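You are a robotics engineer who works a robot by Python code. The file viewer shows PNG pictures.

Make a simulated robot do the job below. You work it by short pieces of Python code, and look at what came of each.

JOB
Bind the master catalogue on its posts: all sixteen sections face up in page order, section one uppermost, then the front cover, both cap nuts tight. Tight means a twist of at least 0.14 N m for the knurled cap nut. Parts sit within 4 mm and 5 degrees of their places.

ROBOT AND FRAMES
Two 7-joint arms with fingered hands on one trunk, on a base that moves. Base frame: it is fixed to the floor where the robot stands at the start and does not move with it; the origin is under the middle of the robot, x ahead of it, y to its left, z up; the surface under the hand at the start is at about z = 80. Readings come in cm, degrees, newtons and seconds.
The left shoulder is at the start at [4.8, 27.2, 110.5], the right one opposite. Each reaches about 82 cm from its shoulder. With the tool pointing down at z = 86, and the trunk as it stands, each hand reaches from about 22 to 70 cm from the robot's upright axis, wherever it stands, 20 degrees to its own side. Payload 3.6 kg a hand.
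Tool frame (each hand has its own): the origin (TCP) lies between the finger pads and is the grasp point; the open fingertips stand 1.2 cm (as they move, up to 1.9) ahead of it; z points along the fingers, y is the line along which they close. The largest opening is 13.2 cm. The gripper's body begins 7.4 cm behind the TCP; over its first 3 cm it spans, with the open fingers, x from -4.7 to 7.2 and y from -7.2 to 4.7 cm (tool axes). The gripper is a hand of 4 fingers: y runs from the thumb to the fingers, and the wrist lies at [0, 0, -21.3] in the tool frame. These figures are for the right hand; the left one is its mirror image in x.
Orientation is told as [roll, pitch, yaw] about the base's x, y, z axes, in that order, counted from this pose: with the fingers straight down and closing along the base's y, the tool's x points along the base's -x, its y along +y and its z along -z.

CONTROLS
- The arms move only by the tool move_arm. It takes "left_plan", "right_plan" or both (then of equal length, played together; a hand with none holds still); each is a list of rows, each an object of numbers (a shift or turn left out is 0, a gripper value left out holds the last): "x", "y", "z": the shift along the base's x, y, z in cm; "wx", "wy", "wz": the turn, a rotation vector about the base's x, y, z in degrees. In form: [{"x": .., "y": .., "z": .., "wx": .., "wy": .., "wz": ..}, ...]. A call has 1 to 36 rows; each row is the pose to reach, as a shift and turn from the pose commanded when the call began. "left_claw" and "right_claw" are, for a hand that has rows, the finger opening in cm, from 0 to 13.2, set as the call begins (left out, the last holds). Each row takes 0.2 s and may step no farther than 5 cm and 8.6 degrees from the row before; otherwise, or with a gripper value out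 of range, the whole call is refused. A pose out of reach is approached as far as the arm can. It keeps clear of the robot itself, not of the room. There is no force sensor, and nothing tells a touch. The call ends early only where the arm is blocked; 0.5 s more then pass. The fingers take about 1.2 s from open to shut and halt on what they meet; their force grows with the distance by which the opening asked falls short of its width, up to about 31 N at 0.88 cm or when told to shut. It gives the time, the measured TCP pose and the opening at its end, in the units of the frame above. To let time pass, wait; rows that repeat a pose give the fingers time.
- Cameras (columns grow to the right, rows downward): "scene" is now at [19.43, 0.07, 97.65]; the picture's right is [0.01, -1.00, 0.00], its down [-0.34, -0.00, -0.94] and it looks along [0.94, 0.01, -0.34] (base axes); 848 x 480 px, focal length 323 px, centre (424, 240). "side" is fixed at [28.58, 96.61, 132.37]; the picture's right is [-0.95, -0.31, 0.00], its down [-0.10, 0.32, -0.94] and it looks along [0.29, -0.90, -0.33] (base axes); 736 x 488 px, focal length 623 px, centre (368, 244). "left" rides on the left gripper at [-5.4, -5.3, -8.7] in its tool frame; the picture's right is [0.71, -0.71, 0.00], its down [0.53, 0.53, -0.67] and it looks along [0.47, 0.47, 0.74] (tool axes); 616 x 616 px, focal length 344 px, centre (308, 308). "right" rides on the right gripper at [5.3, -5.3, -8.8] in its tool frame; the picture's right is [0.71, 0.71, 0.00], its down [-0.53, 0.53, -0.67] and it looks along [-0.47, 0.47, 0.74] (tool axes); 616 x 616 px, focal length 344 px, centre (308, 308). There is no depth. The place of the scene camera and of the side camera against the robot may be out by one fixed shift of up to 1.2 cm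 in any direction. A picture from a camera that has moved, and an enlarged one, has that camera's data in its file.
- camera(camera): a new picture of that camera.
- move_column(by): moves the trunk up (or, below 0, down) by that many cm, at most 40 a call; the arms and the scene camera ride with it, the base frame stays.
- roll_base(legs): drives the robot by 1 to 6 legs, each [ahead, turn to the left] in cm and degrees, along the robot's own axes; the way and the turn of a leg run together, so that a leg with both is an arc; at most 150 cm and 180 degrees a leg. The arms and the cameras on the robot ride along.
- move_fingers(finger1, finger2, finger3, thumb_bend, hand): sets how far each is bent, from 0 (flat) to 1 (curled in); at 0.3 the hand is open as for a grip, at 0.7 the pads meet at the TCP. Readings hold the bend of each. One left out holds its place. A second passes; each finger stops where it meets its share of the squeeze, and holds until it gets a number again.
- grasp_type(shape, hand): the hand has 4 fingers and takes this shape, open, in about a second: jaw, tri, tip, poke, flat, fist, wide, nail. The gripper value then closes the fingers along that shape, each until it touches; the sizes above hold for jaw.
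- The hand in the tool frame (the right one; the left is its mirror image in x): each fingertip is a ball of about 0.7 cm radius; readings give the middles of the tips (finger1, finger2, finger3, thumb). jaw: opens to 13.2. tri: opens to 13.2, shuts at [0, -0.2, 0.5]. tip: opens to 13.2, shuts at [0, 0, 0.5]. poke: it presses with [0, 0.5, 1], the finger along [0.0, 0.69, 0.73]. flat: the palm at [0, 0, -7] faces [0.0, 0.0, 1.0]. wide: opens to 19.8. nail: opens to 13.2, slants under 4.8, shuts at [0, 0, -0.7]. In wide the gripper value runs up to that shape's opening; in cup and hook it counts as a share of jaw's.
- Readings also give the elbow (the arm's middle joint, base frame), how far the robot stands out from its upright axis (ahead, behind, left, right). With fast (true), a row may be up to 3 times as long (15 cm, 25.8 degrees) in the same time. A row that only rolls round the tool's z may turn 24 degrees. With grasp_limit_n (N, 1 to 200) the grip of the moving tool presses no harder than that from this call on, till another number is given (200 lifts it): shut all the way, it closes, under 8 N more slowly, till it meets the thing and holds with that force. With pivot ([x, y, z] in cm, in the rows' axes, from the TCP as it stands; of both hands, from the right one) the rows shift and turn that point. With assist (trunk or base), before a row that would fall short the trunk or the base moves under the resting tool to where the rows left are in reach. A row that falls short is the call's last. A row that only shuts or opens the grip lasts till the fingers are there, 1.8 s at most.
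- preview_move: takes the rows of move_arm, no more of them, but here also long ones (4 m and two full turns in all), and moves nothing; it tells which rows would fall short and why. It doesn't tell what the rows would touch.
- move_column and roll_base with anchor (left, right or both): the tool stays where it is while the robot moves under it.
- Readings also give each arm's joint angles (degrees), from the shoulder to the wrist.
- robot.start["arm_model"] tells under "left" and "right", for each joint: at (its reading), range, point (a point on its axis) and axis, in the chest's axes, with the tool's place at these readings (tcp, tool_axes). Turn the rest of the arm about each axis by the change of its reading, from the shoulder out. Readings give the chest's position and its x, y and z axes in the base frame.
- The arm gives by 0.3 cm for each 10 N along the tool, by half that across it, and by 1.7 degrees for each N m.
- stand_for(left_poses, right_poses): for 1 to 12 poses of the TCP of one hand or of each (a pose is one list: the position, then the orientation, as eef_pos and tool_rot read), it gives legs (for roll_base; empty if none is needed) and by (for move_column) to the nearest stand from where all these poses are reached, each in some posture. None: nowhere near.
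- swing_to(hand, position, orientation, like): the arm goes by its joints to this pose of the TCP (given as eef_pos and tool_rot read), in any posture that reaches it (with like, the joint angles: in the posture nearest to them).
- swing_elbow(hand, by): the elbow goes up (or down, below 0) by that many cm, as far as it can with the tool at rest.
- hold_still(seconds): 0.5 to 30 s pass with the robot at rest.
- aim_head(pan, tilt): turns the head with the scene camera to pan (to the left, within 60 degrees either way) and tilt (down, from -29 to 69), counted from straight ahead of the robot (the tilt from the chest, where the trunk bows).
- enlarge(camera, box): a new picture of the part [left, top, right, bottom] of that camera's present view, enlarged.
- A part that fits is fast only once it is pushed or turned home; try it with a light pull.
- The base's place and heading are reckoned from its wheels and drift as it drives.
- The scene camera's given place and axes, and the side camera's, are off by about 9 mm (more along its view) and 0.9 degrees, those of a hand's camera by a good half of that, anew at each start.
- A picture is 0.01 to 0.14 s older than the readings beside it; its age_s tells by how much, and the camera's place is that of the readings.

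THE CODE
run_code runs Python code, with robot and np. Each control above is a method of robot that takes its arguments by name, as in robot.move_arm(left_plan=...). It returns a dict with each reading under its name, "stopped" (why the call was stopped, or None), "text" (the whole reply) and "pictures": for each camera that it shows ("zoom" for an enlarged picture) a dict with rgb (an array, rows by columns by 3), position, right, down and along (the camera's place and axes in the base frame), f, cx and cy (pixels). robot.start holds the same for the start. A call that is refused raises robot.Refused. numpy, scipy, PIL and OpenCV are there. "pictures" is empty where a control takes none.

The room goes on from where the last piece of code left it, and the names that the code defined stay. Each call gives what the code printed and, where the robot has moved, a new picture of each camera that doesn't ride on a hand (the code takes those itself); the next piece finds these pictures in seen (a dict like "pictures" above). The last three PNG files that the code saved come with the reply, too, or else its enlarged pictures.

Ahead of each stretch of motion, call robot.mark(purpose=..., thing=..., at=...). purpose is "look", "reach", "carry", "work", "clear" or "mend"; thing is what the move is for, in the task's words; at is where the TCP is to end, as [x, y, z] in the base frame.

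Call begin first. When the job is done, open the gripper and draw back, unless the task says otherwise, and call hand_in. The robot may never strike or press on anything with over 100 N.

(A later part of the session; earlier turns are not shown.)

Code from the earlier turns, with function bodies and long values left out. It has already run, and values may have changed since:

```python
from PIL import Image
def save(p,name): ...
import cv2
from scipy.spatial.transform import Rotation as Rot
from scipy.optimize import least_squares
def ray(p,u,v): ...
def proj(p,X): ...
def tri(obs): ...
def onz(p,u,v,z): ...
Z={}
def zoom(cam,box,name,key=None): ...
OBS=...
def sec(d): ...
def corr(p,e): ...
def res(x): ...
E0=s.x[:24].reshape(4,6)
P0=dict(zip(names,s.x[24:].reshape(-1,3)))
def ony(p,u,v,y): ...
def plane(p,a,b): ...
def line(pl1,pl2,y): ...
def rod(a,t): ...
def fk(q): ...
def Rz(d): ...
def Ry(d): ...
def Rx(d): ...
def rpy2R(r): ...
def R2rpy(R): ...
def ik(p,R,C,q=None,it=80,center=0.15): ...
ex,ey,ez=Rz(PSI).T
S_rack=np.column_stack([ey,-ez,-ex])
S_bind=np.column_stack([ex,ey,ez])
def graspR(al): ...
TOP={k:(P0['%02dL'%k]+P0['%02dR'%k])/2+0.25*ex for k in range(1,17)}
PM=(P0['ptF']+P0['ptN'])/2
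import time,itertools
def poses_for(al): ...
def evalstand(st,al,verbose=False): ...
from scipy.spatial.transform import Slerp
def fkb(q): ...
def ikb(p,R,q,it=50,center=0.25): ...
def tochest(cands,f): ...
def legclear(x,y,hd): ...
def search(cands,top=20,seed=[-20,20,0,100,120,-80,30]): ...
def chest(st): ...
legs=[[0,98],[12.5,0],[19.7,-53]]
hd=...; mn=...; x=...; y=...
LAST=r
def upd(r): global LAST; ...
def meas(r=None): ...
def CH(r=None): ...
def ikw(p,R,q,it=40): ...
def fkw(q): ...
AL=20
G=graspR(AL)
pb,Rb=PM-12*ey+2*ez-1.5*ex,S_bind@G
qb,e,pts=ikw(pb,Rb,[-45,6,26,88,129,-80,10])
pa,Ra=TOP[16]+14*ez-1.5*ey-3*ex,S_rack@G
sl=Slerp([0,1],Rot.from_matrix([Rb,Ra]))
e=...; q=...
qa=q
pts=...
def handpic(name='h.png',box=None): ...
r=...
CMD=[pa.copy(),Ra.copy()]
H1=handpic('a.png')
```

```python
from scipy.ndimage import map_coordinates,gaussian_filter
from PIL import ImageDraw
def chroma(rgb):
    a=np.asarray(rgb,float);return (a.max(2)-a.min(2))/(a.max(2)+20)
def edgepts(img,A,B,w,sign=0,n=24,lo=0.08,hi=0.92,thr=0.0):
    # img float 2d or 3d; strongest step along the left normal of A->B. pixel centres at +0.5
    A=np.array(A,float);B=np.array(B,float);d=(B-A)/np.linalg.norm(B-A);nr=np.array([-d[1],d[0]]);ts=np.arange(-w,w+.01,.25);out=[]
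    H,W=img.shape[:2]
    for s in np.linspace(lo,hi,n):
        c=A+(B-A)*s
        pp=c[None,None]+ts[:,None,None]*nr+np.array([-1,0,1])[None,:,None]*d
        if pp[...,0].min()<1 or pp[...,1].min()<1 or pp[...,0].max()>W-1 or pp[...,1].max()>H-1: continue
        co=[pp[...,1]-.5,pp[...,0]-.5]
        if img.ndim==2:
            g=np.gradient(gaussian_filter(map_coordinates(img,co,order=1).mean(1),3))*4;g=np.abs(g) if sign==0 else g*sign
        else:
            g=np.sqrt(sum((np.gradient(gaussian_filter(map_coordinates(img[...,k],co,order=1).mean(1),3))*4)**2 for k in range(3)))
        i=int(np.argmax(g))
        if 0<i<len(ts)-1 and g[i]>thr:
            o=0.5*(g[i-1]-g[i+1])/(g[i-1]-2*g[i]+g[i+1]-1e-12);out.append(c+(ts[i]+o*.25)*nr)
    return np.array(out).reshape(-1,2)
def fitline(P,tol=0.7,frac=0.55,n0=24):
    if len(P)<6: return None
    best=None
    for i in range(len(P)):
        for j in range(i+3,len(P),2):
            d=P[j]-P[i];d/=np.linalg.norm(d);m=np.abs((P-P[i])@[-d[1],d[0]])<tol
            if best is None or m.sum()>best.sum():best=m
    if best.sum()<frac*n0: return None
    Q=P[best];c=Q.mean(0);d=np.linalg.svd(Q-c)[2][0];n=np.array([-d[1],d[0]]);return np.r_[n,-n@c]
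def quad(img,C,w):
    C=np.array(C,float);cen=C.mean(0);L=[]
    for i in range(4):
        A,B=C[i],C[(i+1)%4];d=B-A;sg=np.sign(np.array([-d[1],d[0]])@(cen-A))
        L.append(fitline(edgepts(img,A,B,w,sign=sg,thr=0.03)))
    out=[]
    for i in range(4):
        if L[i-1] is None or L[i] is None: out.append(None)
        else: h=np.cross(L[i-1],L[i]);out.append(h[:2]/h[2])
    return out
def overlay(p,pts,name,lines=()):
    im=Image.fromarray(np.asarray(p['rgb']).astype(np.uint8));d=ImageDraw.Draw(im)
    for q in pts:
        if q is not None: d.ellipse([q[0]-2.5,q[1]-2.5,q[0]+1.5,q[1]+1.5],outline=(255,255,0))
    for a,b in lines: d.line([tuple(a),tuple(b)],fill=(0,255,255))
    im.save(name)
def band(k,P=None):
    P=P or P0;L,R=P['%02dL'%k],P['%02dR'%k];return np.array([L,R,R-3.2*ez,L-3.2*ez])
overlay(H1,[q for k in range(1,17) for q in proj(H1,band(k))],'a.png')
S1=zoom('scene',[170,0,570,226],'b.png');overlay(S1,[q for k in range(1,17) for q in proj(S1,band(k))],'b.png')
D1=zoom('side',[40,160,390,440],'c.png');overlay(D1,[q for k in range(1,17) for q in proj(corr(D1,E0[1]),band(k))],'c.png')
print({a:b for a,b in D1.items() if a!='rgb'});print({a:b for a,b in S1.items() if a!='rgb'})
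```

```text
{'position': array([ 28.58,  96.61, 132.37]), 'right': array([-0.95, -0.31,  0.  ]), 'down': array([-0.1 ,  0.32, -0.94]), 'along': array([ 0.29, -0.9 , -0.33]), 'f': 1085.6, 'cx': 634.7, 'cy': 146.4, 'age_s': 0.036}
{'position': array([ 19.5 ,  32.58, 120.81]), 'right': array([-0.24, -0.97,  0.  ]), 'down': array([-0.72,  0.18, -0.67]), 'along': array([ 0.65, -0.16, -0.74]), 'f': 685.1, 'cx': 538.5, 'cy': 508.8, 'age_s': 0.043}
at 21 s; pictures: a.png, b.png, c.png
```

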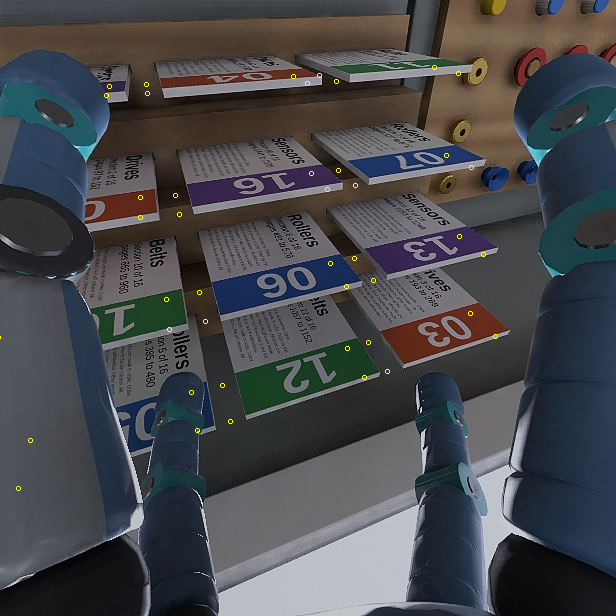

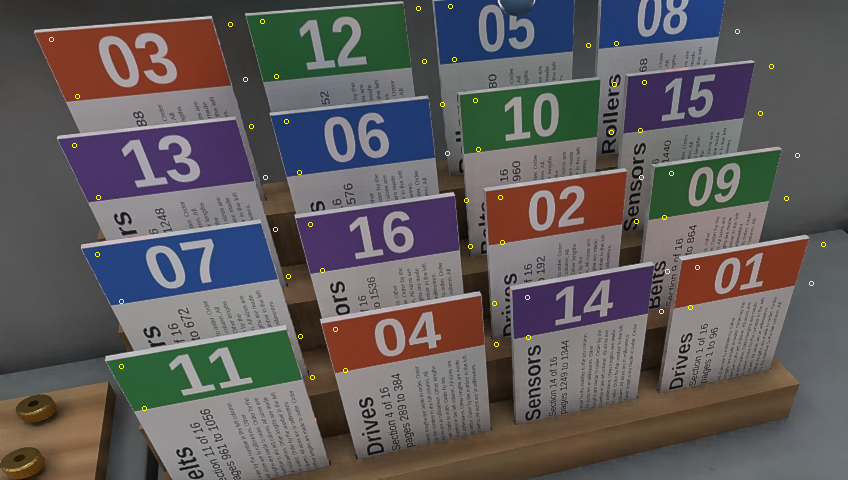

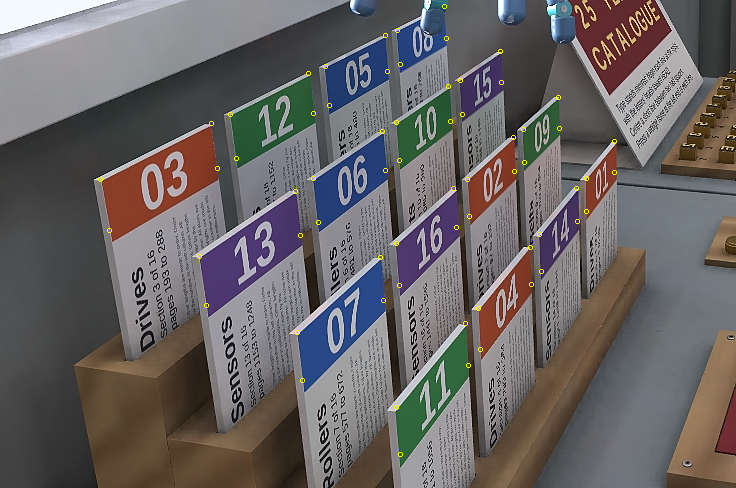

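```python
from scipy.sparse import lil_matrix
def strip(p): return {k:(np.array(v,float) if k in('position','right','down','along') else v) for k,v in p.items() if k!='rgb'}
VIEWS=[]  # dict(cam,shot,old,p,obs,sig)
for k,o in OBS.items(): VIEWS.append(dict(cam=k[0],shot=k[0]+'0',old=True,p=strip(Z[k]),obs=dict(o),sig=1.5))
VIEWS.append(dict(cam='r',shot='r1',old=False,p=strip(H1),sig=1.5,tmp=True,obs=sec({16:((342,181),(193,205)),6:((360,281),(218,315)),12:((379,371),(246,414)),3:((509,329),(403,363)),13:((496,247),(387,274)),7:((485,157),(369,176))})))
VIEWS.append(dict(cam='s',shot='s1',old=False,p=strip(S1),sig=1.5,tmp=True,obs=sec({3:((34,33),(212,19)),11:((107,361),(286,330)),1:((678,265),(808,239)),15:((627,76),(753,63)),16:((296,217),(455,197))})))
def cmount(p,e):
    A=np.column_stack([p['right'],p['down'],p['along']]);q=dict(p);q['position']=np.array(p['position'])+A@e[:3]
    B=A@Rot.from_rotvec(np.radians(e[3:])).as_matrix();q['right'],q['down'],q['along']=B.T;return q
def drift(p,d):
    R=Rz(d[2]);c=np.array([40,25,0.]);q=dict(p);q['position']=R@(np.array(p['position'])-c)+c+[d[0],d[1],0]
    for k in('right','down','along'): q[k]=R@np.array(p[k])
    return q
CAL=dict(M={c:np.zeros(6) for c in 'sdrl'},D=np.zeros(3),S={});P=dict(P0)
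def cal(p,cam,shot=None,old=None,C=None):
    C=C or CAL;q=cmount(p,C['M'][cam])
    if shot in C['S']: q=cmount(q,C['S'][shot])
    if cam=='d' or old: q=drift(q,C['D'])
    return q
def BA(verbose=True):
    global P
    cnt={}
    for v in VIEWS:
        for n in v['obs']: cnt.setdefault(n,set()).add(v['shot'])
    names=sorted(n for n in cnt if len(cnt[n])>=2);ni={n:i for i,n in enumerate(names)}
    shots=sorted({v['shot'] for v in VIEWS if v['cam']!='d'})
    o1=27;o2=o1+6*len(shots)
    def unpack(x): return dict(M={c:x[6*i:6*i+6] for i,c in enumerate('sdrl')},D=x[24:27],S={s:x[o1+6*i:o1+6*i+6] for i,s in enumerate(shots)})
    VV=[(v,[ni[n] for n in v['obs'] if n in ni],np.array([v['obs'][n] for n in v['obs'] if n in ni],float)) for v in VIEWS];VV=[t for t in VV if t[1]]
    pri=np.r_[[.5,.5,.7,.55,.55,.55]*2,[.3,.3,.4,.3,.3,.3]*2,1,1,1,np.concatenate([[.06]*3+[.1]*3 if s[0] in 'rl' else [.15]*3+[.2]*3 for s in shots])]
    def res(x):
        C=unpack(x);X=x[o2:].reshape(-1,3);r=[]
        for v,idx,uv in VV: r.append(((proj(cal(v['p'],v['cam'],v['shot'],v['old'],C),X[idx])-uv)/v['sig']).ravel())
        r=np.concatenate(r);r=r/(1+(r/2)**2)**.25
        return np.r_[r,x[:o2]/pri]
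    x0=np.r_[np.concatenate([CAL['M'][c] for c in 'sdrl']),CAL['D'],np.concatenate([CAL['S'].get(s,np.zeros(6)) for s in shots]),np.concatenate([P[n] for n in names])]
    s=least_squares(res,x0,method='lm',max_nfev=8*len(x0));CAL.update(unpack(s.x));P.update(dict(zip(names,s.x[o2:].reshape(-1,3))))
    if verbose:
        cov=np.linalg.inv(s.jac.T@s.jac);sd=np.sqrt(np.diag(cov))
        print({c:CAL['M'][c] for c in 'sdrl'},CAL['D'],'sd r',sd[12:18],'sd pt',sd[o2+3*ni['ptF']:][:3],sd[o2+3*ni['16L']:][:3])
        for v,idx,uv in VV:
            e=proj(cal(v['p'],v['cam'],v['shot'],v['old']),s.x[o2:].reshape(-1,3)[idx])-uv;print(v['shot'],len(idx),round(np.sqrt((e**2).mean()),2),CAL['S'].get(v['shot']))
t=time.time();BA();print(time.time()-t)
def band(k):
    L,R=P['%02dL'%k],P['%02dR'%k];return np.array([L,R,P.get('%02dRb'%k,R-3.5*ez),P.get('%02dLb'%k,L-3.5*ez)])
def bandobs(p,cam,shot,ks,w=5,name=None):
    c=cal(p,cam,shot);img=chroma(p['rgb']);o={};pts=[]
    for k in ks:
        B=band(k);C=proj(c,B)
        if ((B-c['position'])@c['along']).min()<3 or cv2.contourArea(C.astype(np.float32))<900: continue
        for n,q,c0,X in zip(('L','R','Rb','Lb'),quad(img,C,w),C,B):
            if q is not None and np.linalg.norm(q-c0)<1.5*w: o['%02d%s'%(k,n)]=q;P.setdefault('%02d%s'%(k,n),X);pts.append(q)
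    if name: overlay(p,pts,name)
    return o
H1z=handpic('x.png',[140,40,520,420])
oh=bandobs(H1z,'r','r1',range(1,17),name='a.png');os_=bandobs(S1,'s','s1',range(1,17),name='b.png');od=bandobs(D1,'d','d0',range(1,17),w=4,name='c.png');print(len(oh),len(os_),len(od))
```

```text
{'s': array([-0.12,  0.52, -0.49, -0.09,  0.23, -0.07]), 'd': array([ 0.34,  0.76,  1.22, -0.03, -0.06, -0.02]), 'r': array([-0.04,  0.07,  0.26,  0.01,  0.17,  0.14]), 'l': array([-0.21,  0.35, -0.46, -0.19, -0.13, -0.06])} [-0.26  0.74  0.59] sd r [0.22 0.22 0.24 0.17 0.19 0.18] sd pt [0.27 0.28 0.28] [0.23 0.23 0.27]
r0 12 0.46 [-0.   -0.01  0.    0.02  0.02  0.02]
l0 10 0.83 [-0.01  0.01 -0.01 -0.02 -0.01 -0.01]
s0 9 0.66 [-0.04 -0.02  0.    0.1  -0.01 -0.02]
d0 12 0.43 None
r0 6 0.41 [-0.   -0.01  0.    0.02  0.02  0.02]
s0 8 0.31 [-0.04 -0.02  0.    0.1  -0.01 -0.02]
d0 8 0.35 None
s0 32 0.71 [-0.04 -0.02  0.    0.1  -0.01 -0.02]
d0 32 0.82 None
r0 25 1.26 [-0.   -0.01  0.    0.02  0.02  0.02]
r1 12 0.65 [ 0.    0.01  0.   -0.02  0.   -0.01]
s1 10 0.89 [ 0.03  0.06 -0.03 -0.11  0.04  0.01]
12.464932680130005
32 59 50
at 21 s; pictures: a.png, b.png, c.png
```

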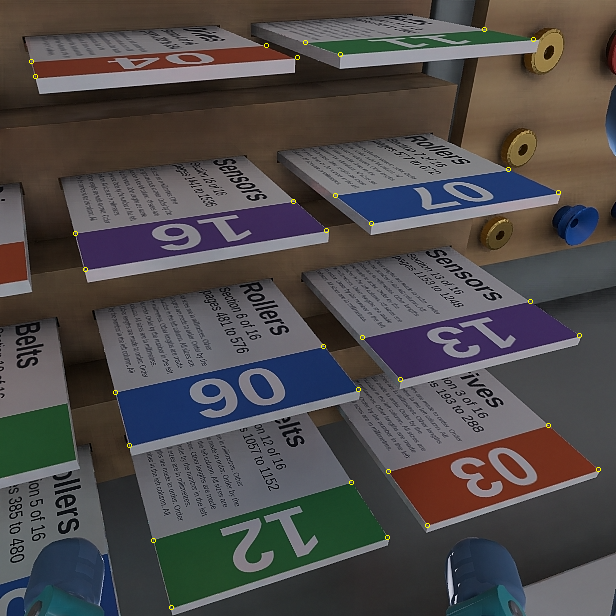

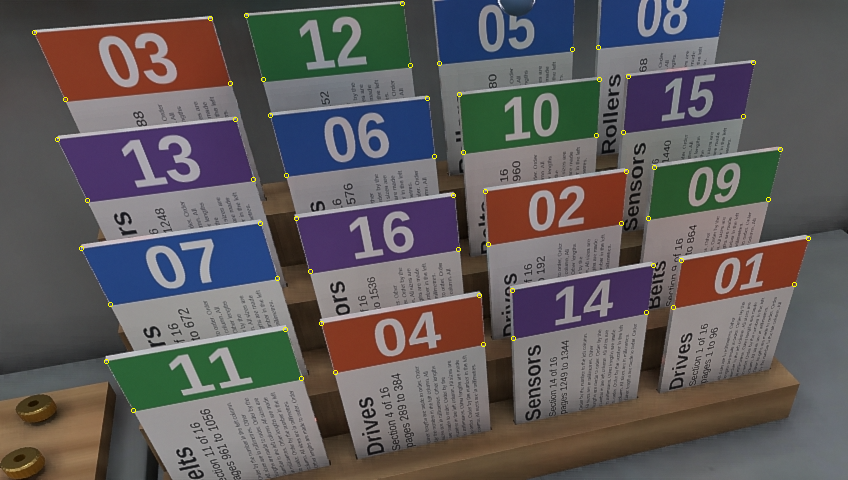

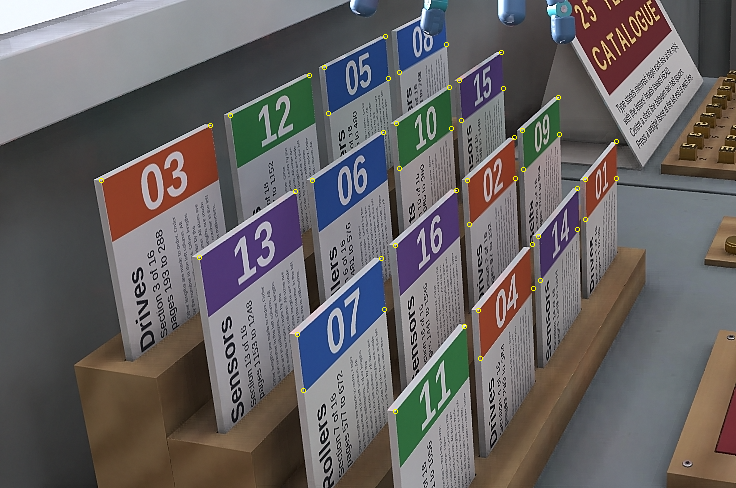

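```python
def BA(verbose=True,iters=8):
    cnt={}
    for v in VIEWS:
        for n in v['obs']: cnt.setdefault(n,set()).add(v['shot'])
    names=sorted(n for n in cnt if len(cnt[n])>=2);ni={n:i for i,n in enumerate(names)}
    shots=sorted({v['shot'] for v in VIEWS if v['cam']!='d'})
    o1=27;o2=o1+6*len(shots)
    def unpack(x): return dict(M={c:x[6*i:6*i+6] for i,c in enumerate('sdrl')},D=x[24:27],S={s:x[o1+6*i:o1+6*i+6] for i,s in enumerate(shots)})
    VV=[(v,np.array([ni[n] for n in v['obs'] if n in ni]),np.array([v['obs'][n] for n in v['obs'] if n in ni],float)) for v in VIEWS];VV=[t for t in VV if len(t[1])]
    pri=np.r_[[.5,.5,.7,.55,.55,.55]*2,[.3,.3,.4,.3,.3,.3]*2,1,1,1,np.concatenate([[.06]*3+[.1]*3 if s[0] in 'rl' else [.15]*3+[.2]*3 for s in shots])]
    x=np.r_[np.concatenate([CAL['M'][c] for c in 'sdrl']),CAL['D'],np.concatenate([CAL['S'].get(s,np.zeros(6)) for s in shots]),np.concatenate([P[n] for n in names])]
    for it in range(iters):
        H=np.zeros((len(x),len(x)));g=np.zeros(len(x));H[np.arange(o2),np.arange(o2)]+=1/pri**2;g[:o2]+=x[:o2]/pri**2;st=[]
        for v,idx,uv in VV:
            X=x[o2:].reshape(-1,3)[idx]
            f=lambda x_,X_:((proj(cal(v['p'],v['cam'],v['shot'],v['old'],unpack(x_)),X_)-uv)/v['sig']).ravel()
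            r=f(x,X);cols=list(range(6*'sdrl'.index(v['cam']),6*'sdrl'.index(v['cam'])+6))+[24,25,26]
            if v['shot'] in shots: cols+=list(range(o1+6*shots.index(v['shot']),o1+6*shots.index(v['shot'])+6))
            J=np.zeros((len(r),len(cols)+3*len(idx)))
            for j,c in enumerate(cols):
                y=x.copy();y[c]+=1e-4;J[:,j]=(f(y,X)-r)/1e-4
            for a in range(3):
                d=(f(x,X+1e-4*np.eye(3)[a])-r)/1e-4
                J[np.arange(len(r)),len(cols)+3*(np.arange(len(r))//2)+a]=d
            cols=np.r_[cols,(o2+3*idx[:,None]+np.arange(3)).ravel()].astype(int)
            w=1/(1+(r/2)**2)**(.5 if it<3 else 1)
            H[np.ix_(cols,cols)]+=J.T@(J*w[:,None]);g[cols]+=J.T@(w*r);st.append((v['shot'],len(idx),round(float(np.median(np.abs(r))*1.48*v['sig']),2),int((np.abs(r)>4).sum())))
        x=x-np.linalg.solve(H+1e-6*np.eye(len(x)),g)
    CAL.update(unpack(x));P.update(dict(zip(names,x[o2:].reshape(-1,3))))
    if verbose:
        sd=np.sqrt(np.diag(np.linalg.inv(H)))
        print({c:CAL['M'][c] for c in 'sdrl'},CAL['D'],'sd r',sd[12:18],'sd pt',sd[o2+3*ni['ptF']:][:3],sd[o2+3*ni['16L']:][:3]);print(st);print(CAL['S'])
def addview(p,cam,shot,obs,sig=0.5,old=False): VIEWS.append(dict(cam=cam,shot=shot,old=old,p=strip(p),obs=obs,sig=sig))
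VIEWS=[v for v in VIEWS if not v.get('tmp')]
for v in VIEWS:
    if '01L' in v['obs']: v['sig']=3
addview(H1z,'r','r1',oh);addview(S1,'s','s1',os_);addview(D1,'d','d0',od,0.7)
BA()
print([round(P['%02dL'%k][2]-P['%02dLb'%k][2],2) for k in (16,6,12,7,13,4)],[round(np.linalg.norm(P['%02dL'%k]-P['%02dR'%k]),2) for k in range(1,17)])
S1b=zoom('scene',[380,235,560,400],'a.png')
```

```text
{'s': array([-0.09,  0.62, -0.37,  0.04,  0.17, -0.03]), 'd': array([ 0.27,  0.68,  1.1 , -0.07, -0.07,  0.06]), 'r': array([-0.08,  0.14,  0.26,  0.08,  0.13,  0.11]), 'l': array([-0.24,  0.32, -0.5 , -0.16, -0.16, -0.08])} [-0.19  0.58  0.8 ] sd r [0.21 0.21 0.22 0.16 0.15 0.17] sd pt [0.26 0.25 0.28] [0.21 0.21 0.25]
[('r0', 12, 0.44, 0), ('l0', 10, 0.52, 0), ('s0', 9, 0.68, 0), ('d0', 12, 0.4, 0), ('r0', 6, 0.44, 0), ('s0', 8, 0.32, 0), ('d0', 8, 0.24, 0), ('s0', 32, 0.77, 0), ('d0', 32, 0.76, 0), ('r0', 25, 1.19, 0), ('r1', 32, 0.19, 1), ('s1', 59, 0.11, 2), ('d0', 49, 0.17, 1)]
{'l0': array([-0.01,  0.01, -0.01, -0.02, -0.02, -0.01]), 'r0': array([-0.  , -0.01,  0.  , -0.01,  0.02,  0.01]), 'r1': array([-0.  ,  0.01,  0.  ,  0.01, -0.  ,  0.  ]), 's0': array([-0.02, -0.06, -0.04,  0.03,  0.01, -0.05]), 's1': array([ 0.01,  0.11,  0.02, -0.02,  0.01,  0.05])}
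[np.float64(3.72), np.float64(3.75), np.float64(3.72), np.float64(3.76), np.float64(3.73), np.float64(3.79)] [np.float64(10.4), np.float64(10.43), np.float64(10.44), np.float64(10.56), np.float64(10.48), np.float64(10.43), np.float64(10.43), np.float64(10.5), np.float64(10.44), np.float64(10.4), np.float64(10.35), np.float64(10.43), np.float64(10.44), np.float64(10.41), np.float64(10.42), np.float64(10.41)]
at 21 s; pictures: a.png
```

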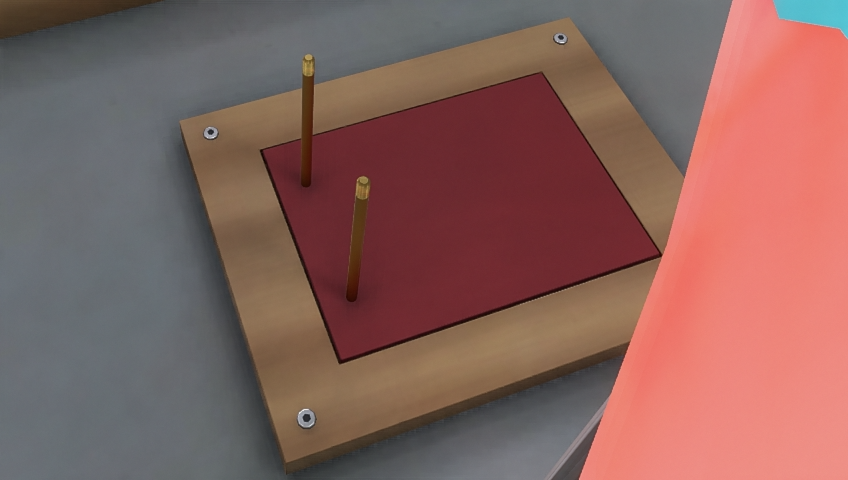

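```python
addview(S1b,'s','s1',dict(sBL=(211,133),sBR=(560.5,38.5),sFL=(306.5,418.5),ptF=(308.5,58),ptN=(363,181),pbF=(306.5,183.5),pbN=(351.5,297.5),cBL=(262.5,151),cBR=(542,73),cFL=(341,360)),1.0)
BA(False)
def tips(r=None):
    r=r or LAST;p,R=meas(r);return p+np.array(r['right_fingertips'])@R.T
def circles(p,c,Xs,rad,name):
    im=Image.fromarray(np.asarray(p['rgb']).astype(np.uint8));d=ImageDraw.Draw(im)
    for X in Xs:
        z=(X-c['position'])@c['along'];e=(X-c['position']);e/=np.linalg.norm(e);u=np.cross(e,[0.3,0.5,0.8]);u/=np.linalg.norm(u);v=np.cross(e,u)
        ring=proj(c,[X+rad*(np.cos(t)*u+np.sin(t)*v) for t in np.linspace(0,2*np.pi,17)])
        for q in ring: d.point((q[0]-.5,q[1]-.5),fill=(255,0,0));d.point((q[0]+.5,q[1]-.5),fill=(255,255,0))
    im.save(name)
p=zoom('side',[190,60,370,200],'a.png');circles(p,cal(p,'d'),tips(),0.7,'a.png')
p=handpic('b.png');circles(p,cal(p,'r','r1'),tips(),0.7,'b.png')
print(P['ptF'],P['ptN'],P['16L'],P['16R'])
```

```text
[41.74 26.16 91.45] [35.73 25.73 91.47] [ 64.56  37.2  100.32] [ 65.34  26.82 100.32]
at 21 s; pictures: a.png, b.png
```

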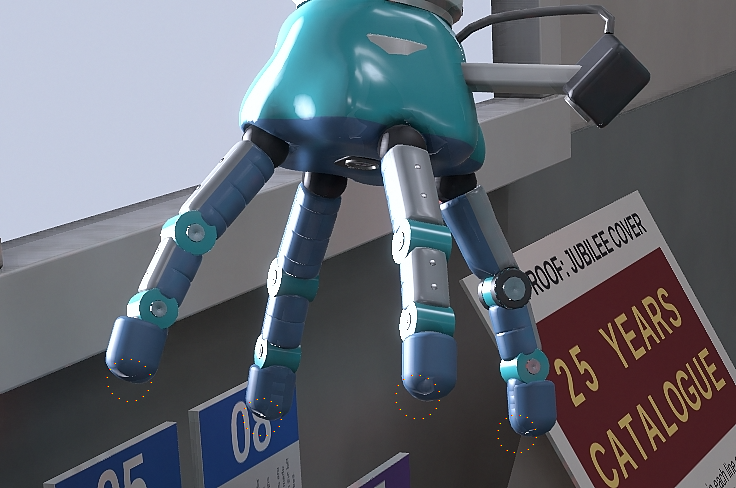

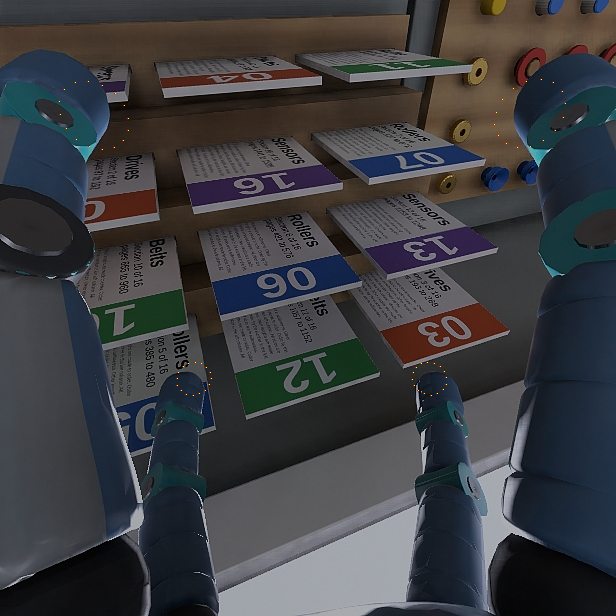

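```python
def dense(keys,smooth=3):
    # keys: list of (p,R); corners rounded by Chaikin cuts
    K=[(np.array(p,float),Rot.from_matrix(R)) for p,R in keys]
    mix=lambda a,b,s:(a[0]+(b[0]-a[0])*s,Rot.from_rotvec((b[1]*a[1].inv()).as_rotvec()*s)*a[1])
    for _ in range(smooth if len(K)>2 else 0):
        N=[K[0]]
        for i in range(len(K)-1):
            if i>0:N.append(mix(K[i],K[i+1],.25))
            if i<len(K)-2:N.append(mix(K[i],K[i+1],.75))
        K=N+[K[-1]]
    D=[K[0]]
    for a,b in zip(K,K[1:]):
        n=max(1,int(np.ceil(max(np.linalg.norm(b[0]-a[0])/0.25,np.degrees((b[1]*a[1].inv()).magnitude())/0.5))))
        D+=[mix(a,b,(i+1)/n) for i in range(n)]
    return D
def timed(D,v=4.4,w=7.6,a0=0.35,a1=0.35):
    ds=np.array([max(np.linalg.norm(b[0]-a[0])/v,np.degrees((b[1]*a[1].inv()).magnitude())/w,1e-6) for a,b in zip(D,D[1:])]);S=np.r_[0,np.cumsum(ds)]
    n=1
    while True:
        i=np.arange(n);sp=np.minimum(1,np.minimum(a0*(i+1),a1*(n-i)))
        if sp.sum()>=S[-1]:break
        n+=1
    out=[]
    for s in np.cumsum(sp)/sp.sum()*S[-1]:
        j=min(max(np.searchsorted(S,s)-1,0),len(D)-2);f=np.clip((s-S[j])/ds[j],0,1);a,b=D[j],D[j+1]
        out.append((a[0]+(b[0]-a[0])*f,(Rot.from_rotvec((b[1]*a[1].inv()).as_rotvec()*f)*a[1]).as_matrix()))
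    return out
def torows(poses):
    rows=[]
    for p,R in poses:
        d=p-CMD[0];w=np.degrees(Rot.from_matrix(R@CMD[1].T).as_rotvec())
        rows.append(dict(x=float(d[0]),y=float(d[1]),z=float(d[2]),wx=float(w[0]),wy=float(w[1]),wz=float(w[2])))
    return rows
def brief():
    p,R=meas();print('t',LAST['t'],'p',p,'err',p-CMD[0],np.degrees(Rot.from_matrix(R@CMD[1].T).as_rotvec()),'w',LAST['right_gripper_width'],'q',LAST['right_joint angles'],'stop',LAST['stopped'])
def play(poses,claw=None,quiet=False,**kw):
    if claw is not None: kw['right_claw']=float(claw)
    r=upd(robot.move_arm(right_plan=torows(poses),**kw));CMD[0],CMD[1]=poses[-1][0].copy(),poses[-1][1].copy()
    if not quiet: brief()
    if r['stopped']: print(r['text']);raise RuntimeError('stopped')
    return r
def plan(keys,smooth=3,**kw): return timed(dense([tuple(CMD)]+list(keys),smooth),**kw)
def mark(purpose,thing,at): robot.mark(purpose=purpose,thing=thing,at=[round(float(v),1) for v in at])
def rackframe():
    Ls=np.array([P['%02dL'%k]-P['%02dR'%k] for k in range(1,17)]).mean(0);return np.degrees(np.arctan2(-Ls[0],Ls[1]))
print('rack yaw',rackframe(),'row yaw',[np.degrees(np.arctan2(-(P[a]-P[b])[0],(P[a]-P[b])[1])) for a,b in (('11L','01R'),('07L','09R'),('13L','15R'),('03L','08R'))])
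PSI=4.3;ex,ey,ez=Rz(PSI).T;S_rack=np.column_stack([ey,-ez,-ex]); S_bind=np.column_stack([ex,ey,ez])
def top(k): return (P['%02dL'%k]+P['%02dR'%k])/2+0.25*ex
for k in (1,14,4,11,9,2,16,7,15,10,6,13,8,5,12,3):
    b=band(k);print(k,Rz(-PSI)@top(k),'lean',round(((b[0]+b[1]-b[2]-b[3])/2)@ex,2))
A0,DEP=-1.5,1.8
pg=top(16)+A0*ey-DEP*ez;Rg=S_rack@G
mark('reach','section 16',pg)
play(plan([(CMD[0]+1.5*ex-2*ez,Rg),(pg+4.5*ez,Rg)],v=2.2),claw=5)
print(LAST['right_fingertips'],LAST['right_bend'])
H2=handpic('a.png');p=zoom('side',[190,150,370,300],'b.png');circles(p,cal(p,'d'),tips(),0.7,'b.png')
```

```text
rack yaw 4.243960810246749 row yaw [np.float64(4.165614686050228), np.float64(4.2740598958699465), np.float64(4.246678600400428), np.float64(4.197121928531929)]
1 [61.54  1.8  96.18] lean -0.09
14 [61.59 14.42 96.13] lean -0.08
4 [61.56 27.14 96.18] lean 0.0
11 [61.61 39.68 96.08] lean 0.02
9 [ 67.41   1.77 100.34] lean 0.01
2 [ 67.39  14.42 100.35] lean -0.03
16 [ 67.42  27.05 100.32] lean 0.05
7 [ 67.43  39.68 100.31] lean 0.01
15 [ 73.22   1.77 104.56] lean 0.02
10 [ 73.22  14.41 104.54] lean -0.04
6 [ 73.23  27.05 104.53] lean 0.09
13 [ 73.26  39.68 104.51] lean 0.07
8 [ 78.95   1.74 108.79] lean 0.06
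5 [ 79.03  14.43 108.76] lean -0.02
12 [ 79.05  27.04 108.72] lean 0.15
3 [ 79.08  39.67 108.71] lean 0.09
t 22.9 p [ 65.37  30.55 102.93] err [ 0.06  0.02 -0.09] [-0.12  0.36 -0.2 ] w 4.83 q [15.9, 70.5, -22.5, 102.0, 79.8, -69.7, 18.4] stop None
[[2.66, -0.1, 0.42], [0.01, 2.68, 0.34], [-2.65, -0.01, 0.46], [-0.04, -3.11, 0.51]] [0.58, 0.58, 0.58, 0.55]
at 23 s; pictures: scene, side, a.png, b.png
```

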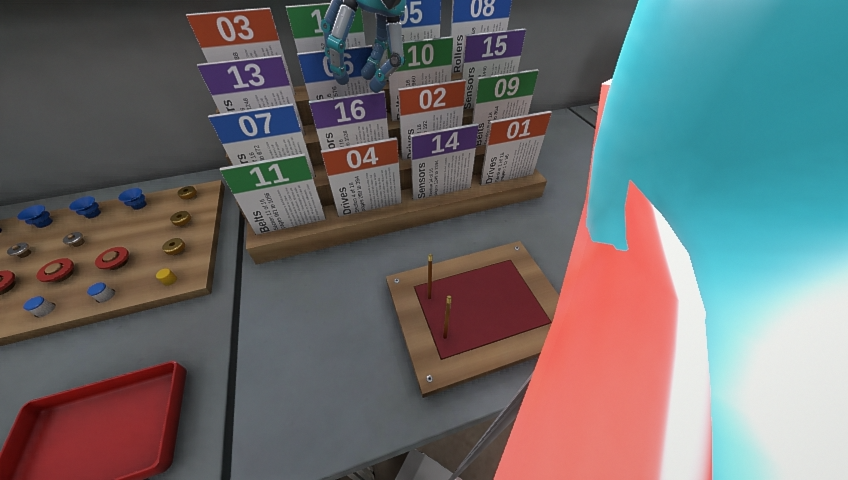

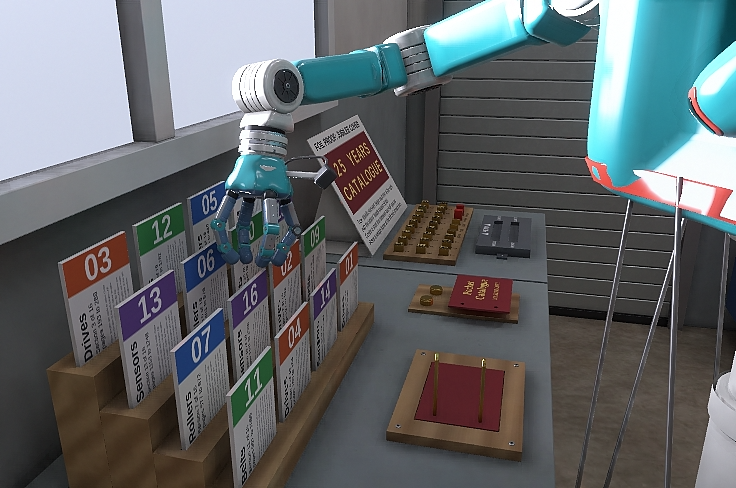

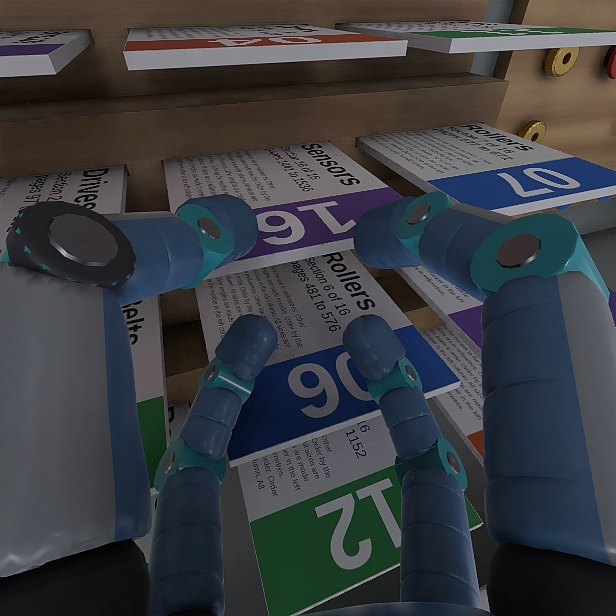

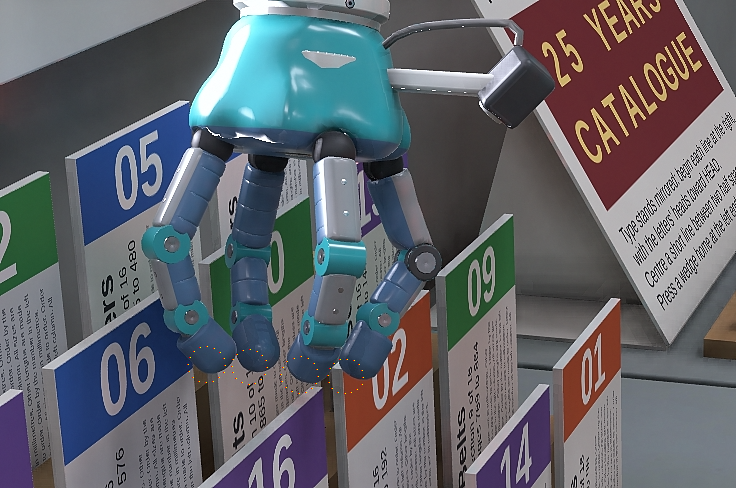

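```python
o=bandobs(H2,'r','r2',(4,11,7,6,12,16),name='a.png');print(list(o));addview(H2,'r','r2',o,0.5)
S2=zoom('scene',[170,0,570,226],'x.png');addview(S2,'s','s2',bandobs(S2,'s','s2',range(1,17),w=6))
BA()
print(top(16),pg)
pg=top(16)+A0*ey-DEP*ez
play(plan([(pg,Rg)],v=2.2))
play([(pg,Rg)],claw=0)
print(LAST['right_fingertips'],LAST['right_bend'])
H3=handpic('b.png');p=zoom('side',[200,220,330,340],'c.png')
```

```text
['04L', '04R', '04Rb', '04Lb', '11L', '11R', '11Rb', '07L', '07R', '07Rb', '07Lb', '06L', '12R', '12Rb']
{'s': array([-0.1 ,  0.55, -0.27,  0.02,  0.09,  0.01]), 'd': array([ 0.26,  0.49,  1.32, -0.16, -0.07, -0.02]), 'r': array([-0.08,  0.15,  0.35,  0.07,  0.18,  0.12]), 'l': array([-0.24,  0.31, -0.5 , -0.16, -0.14, -0.07])} [-0.14  0.65  0.77] sd r [0.2  0.2  0.21 0.14 0.13 0.17] sd pt [0.23 0.22 0.25] [0.2  0.2  0.23]
[('r0', 12, 0.56, 0), ('l0', 10, 0.71, 0), ('s0', 9, 0.75, 0), ('d0', 12, 0.68, 0), ('r0', 6, 0.43, 0), ('s0', 8, 0.29, 0), ('d0', 8, 0.22, 0), ('s0', 32, 0.75, 0), ('d0', 32, 0.84, 0), ('r0', 25, 1.21, 0), ('r1', 32, 0.17, 2), ('s1', 59, 0.12, 1), ('d0', 50, 0.19, 4), ('s1', 10, 0.21, 0), ('r2', 14, 0.33, 2), ('s2', 55, 0.11, 1)]
{'l0': array([-0.01,  0.01, -0.01, -0.02, -0.02, -0.01]), 'r0': array([-0.  , -0.  ,  0.  , -0.01,  0.01,  0.  ]), 'r1': array([ 0.02,  0.02, -0.02,  0.01,  0.02,  0.02]), 'r2': array([-0.02, -0.01,  0.02,  0.01, -0.  , -0.  ]), 's0': array([-0.03, -0.08, -0.06,  0.03,  0.02, -0.07]), 's1': array([-0.  ,  0.04,  0.01, -0.05,  0.01,  0.02]), 's2': array([ 0.02,  0.1 ,  0.03,  0.02, -0.02,  0.05])}
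[ 65.23  32.08 100.4 ] [65.31 30.53 98.52]
t 24.1 p [65.26 30.62 98.52] err [-0.08  0.04 -0.08] [-0.11  0.22 -0.12] w 4.89 q [14.6, 66.4, -25.2, 97.9, 76.2, -66.1, 15.6] stop None
t 26.4 p [65.31 30.63 98.5 ] err [-0.03  0.05 -0.1 ] [-0.11  0.22 -0.12] w 0.47 q [14.7, 66.4, -25.3, 97.7, 76.2, -66.1, 15.6] stop None
[[0.9, 0.01, 0.5], [-0.04, 1.24, 0.53], [-1.23, 0.0, 0.58], [0.01, -0.85, 0.64]] [0.69, 0.67, 0.67, 0.7]
at 26 s; pictures: scene, side, x.png, b.png, c.png
```

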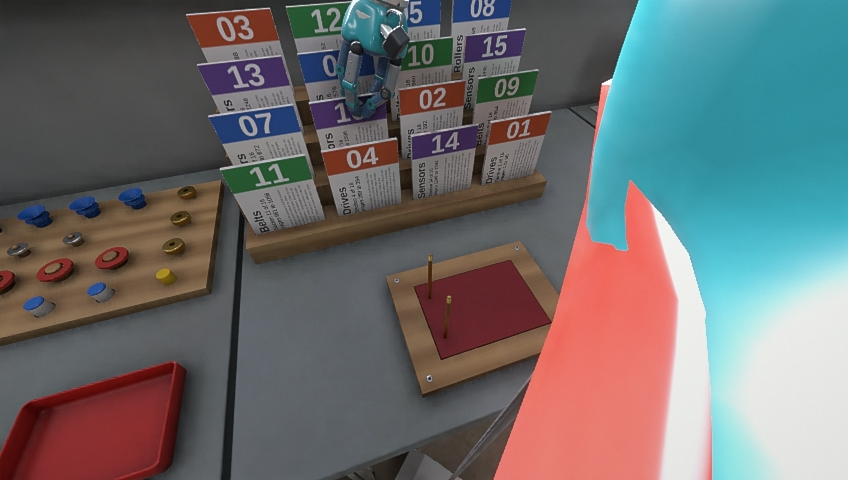

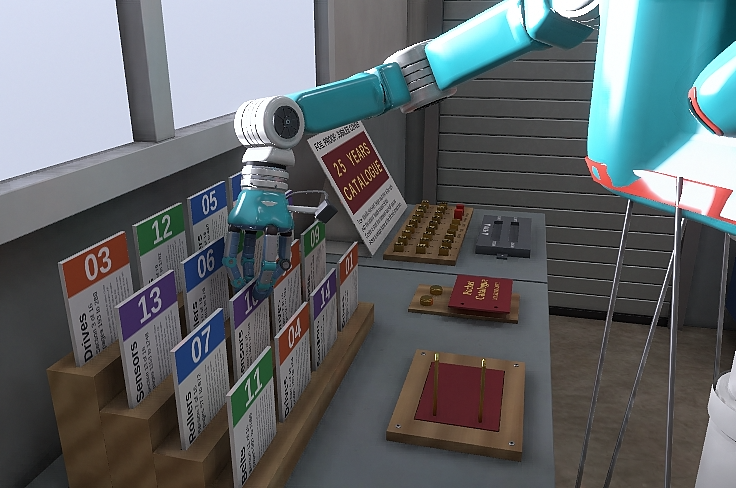

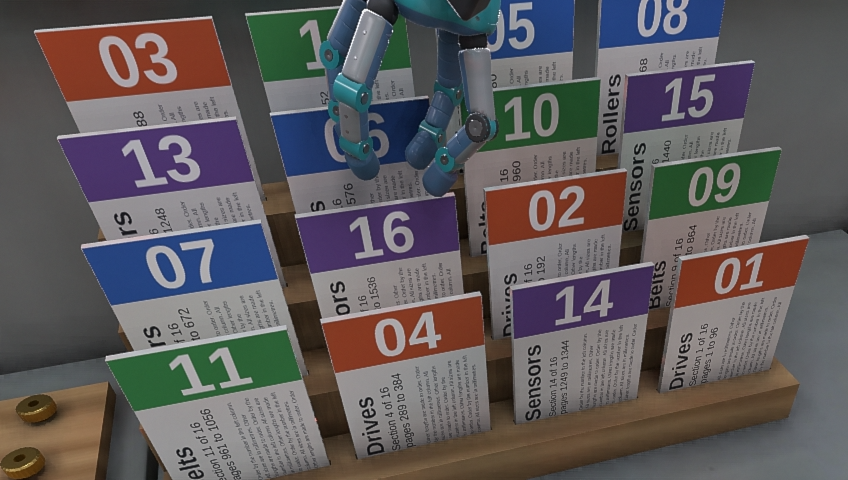

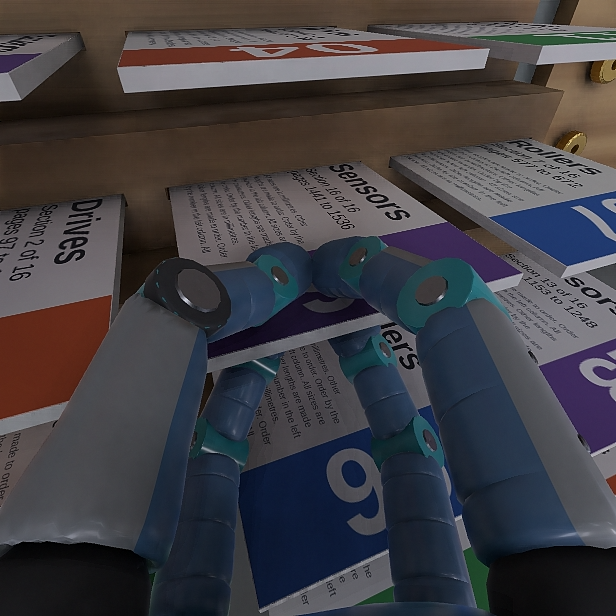

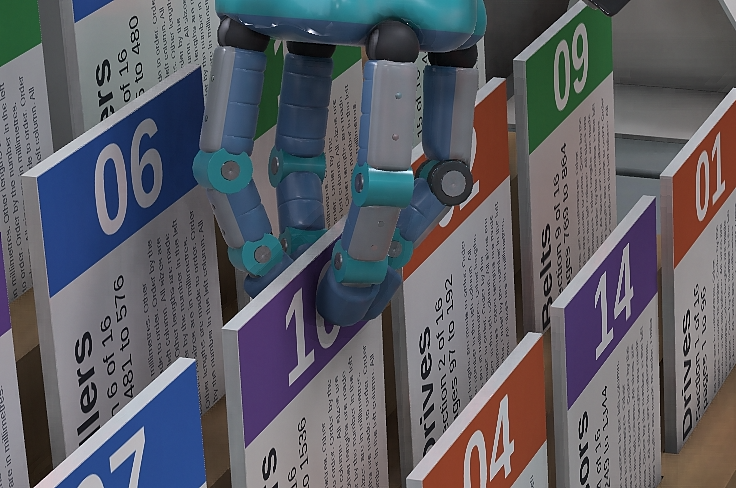

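```python
mark('carry','section 16',PM-12*ey+1.5*ez)
play(plan([(pg+12.5*ez,Rg)],v=3.0,a0=0.25))
print(LAST['right_fingertips'],LAST['right_bend'])
H4=handpic('a.png');S4=zoom('scene',[270,0,450,150],'b.png');D4=zoom('side',[170,140,350,330],'c.png')
```

```text
t 28.3 p [ 65.18  30.73 111.08] err [-0.16  0.15 -0.02] [-0.03  0.16  0.15] w 0.51 q [19.6, 76.7, -17.1, 106.5, 87.3, -76.7, 21.6] stop None
[[0.77, 0.01, 0.44], [0.05, 0.97, 0.55], [-1.04, -0.05, 0.37], [-0.03, -0.58, 0.44]] [0.7, 0.68, 0.69, 0.69]
at 28 s; pictures: scene, side, a.png, b.png, c.png
```

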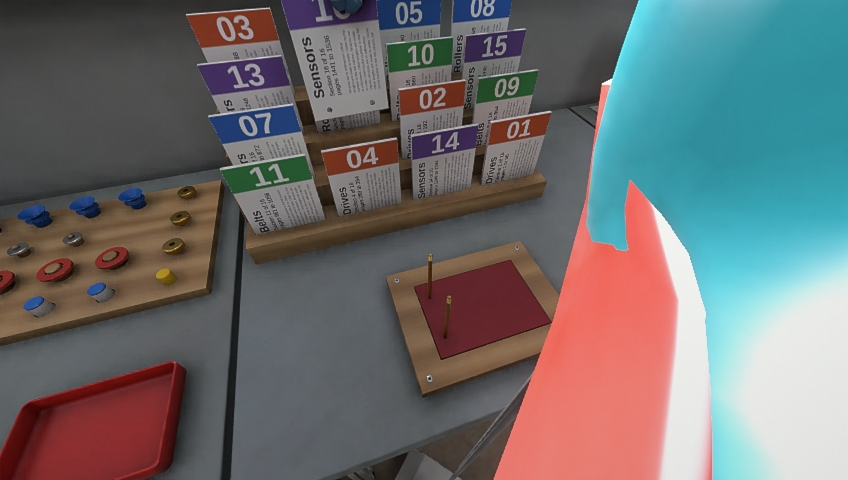

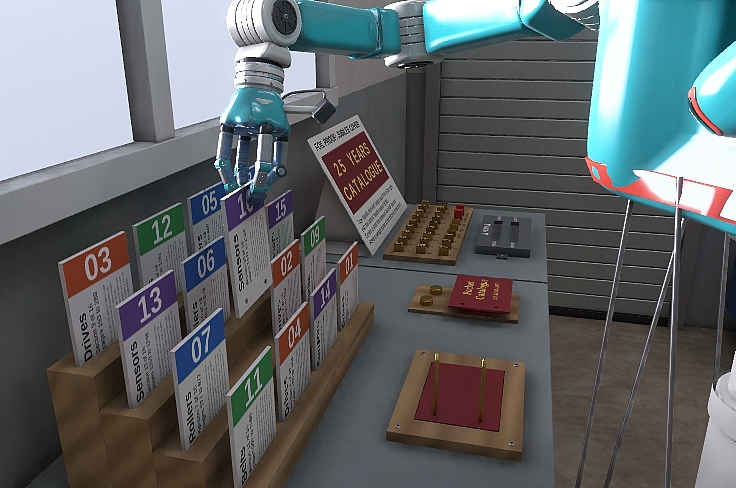

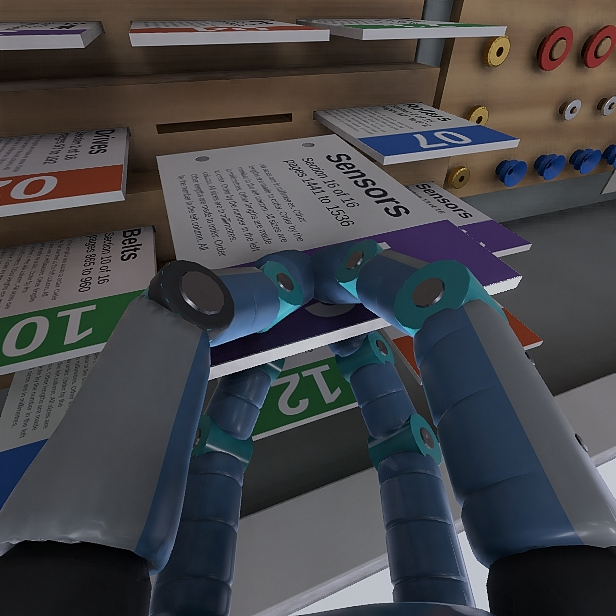

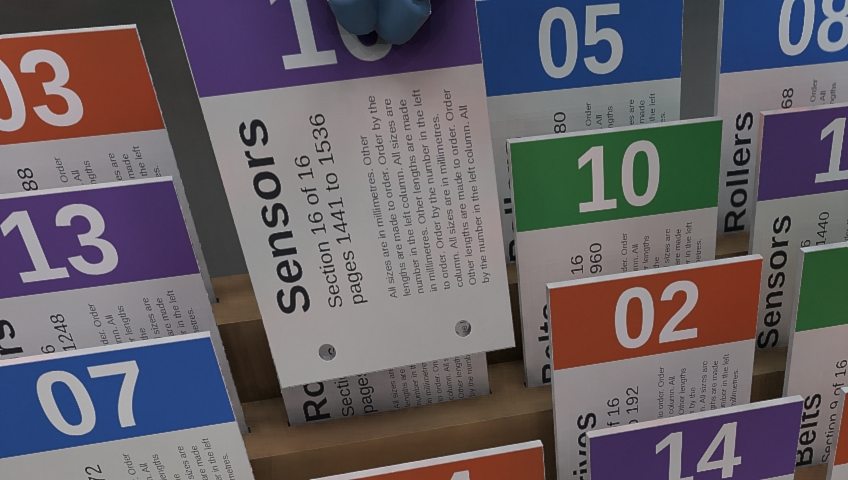

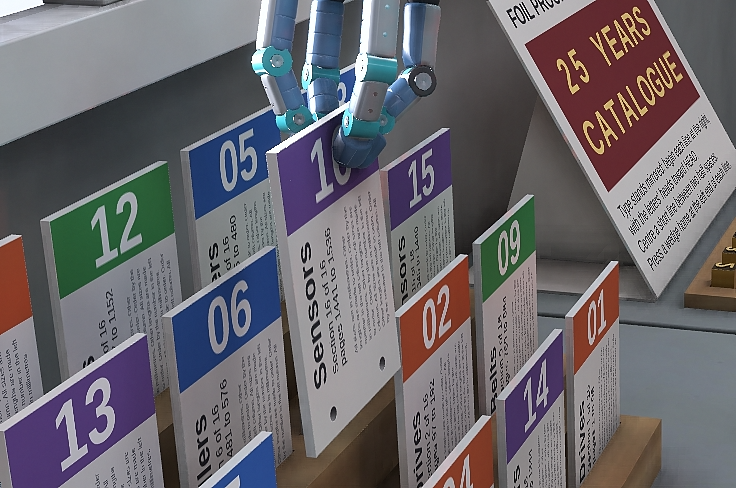

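```python
s4=cal(S4,'s','s2');d4=cal(D4,'d');h4=cal(H4,'r')
F={}
F['hF']=tri([(s4,327,352),(d4,334,413),(h4,307,144)]);F['hN']=tri([(s4,463,329),(d4,381,363),(h4,202,159)])
F['spL']=tri([(s4,282,389),(d4,315,457)]);F['spR']=tri([(s4,515,348),(d4,401,368),(h4,158,156)])
F['tL']=tri([(d4,277,153),(h4,521,275)]);F['bL']=tri([(s4,201,97),(d4,288,236)]);F['bR']=tri([(s4,482,64),(d4,380,170)])
p,R=meas()
for k,(X,e) in F.items(): print(k,X,e,S_rack.T@(X-p))
```

```text
hF [63.88 34.79 99.45] [0.04, 0.04, 0.07] [ 4.15 11.63  1.  ]
hN [64.45 28.84 99.55] [0.0, 0.06, 0.06] [-1.83 11.53  0.87]
spL [63.76 37.03 98.16] [0.02, 0.02] [ 6.38 12.92  0.94]
spR [64.54 26.63 98.38] [0.04, 0.02, 0.04] [-4.04 12.7   0.95]
tL [ 64.28  37.4  112.92] [0.0, 0.0] [ 6.72 -1.84  0.4 ]
bL [ 64.17  37.21 109.08] [0.01, 0.01] [6.54 2.   0.52]
bR [ 64.99  26.89 109.27] [0.03, 0.03] [-3.81  1.81  0.47]
at 28 s; pictures: none, as the robot has not moved
```

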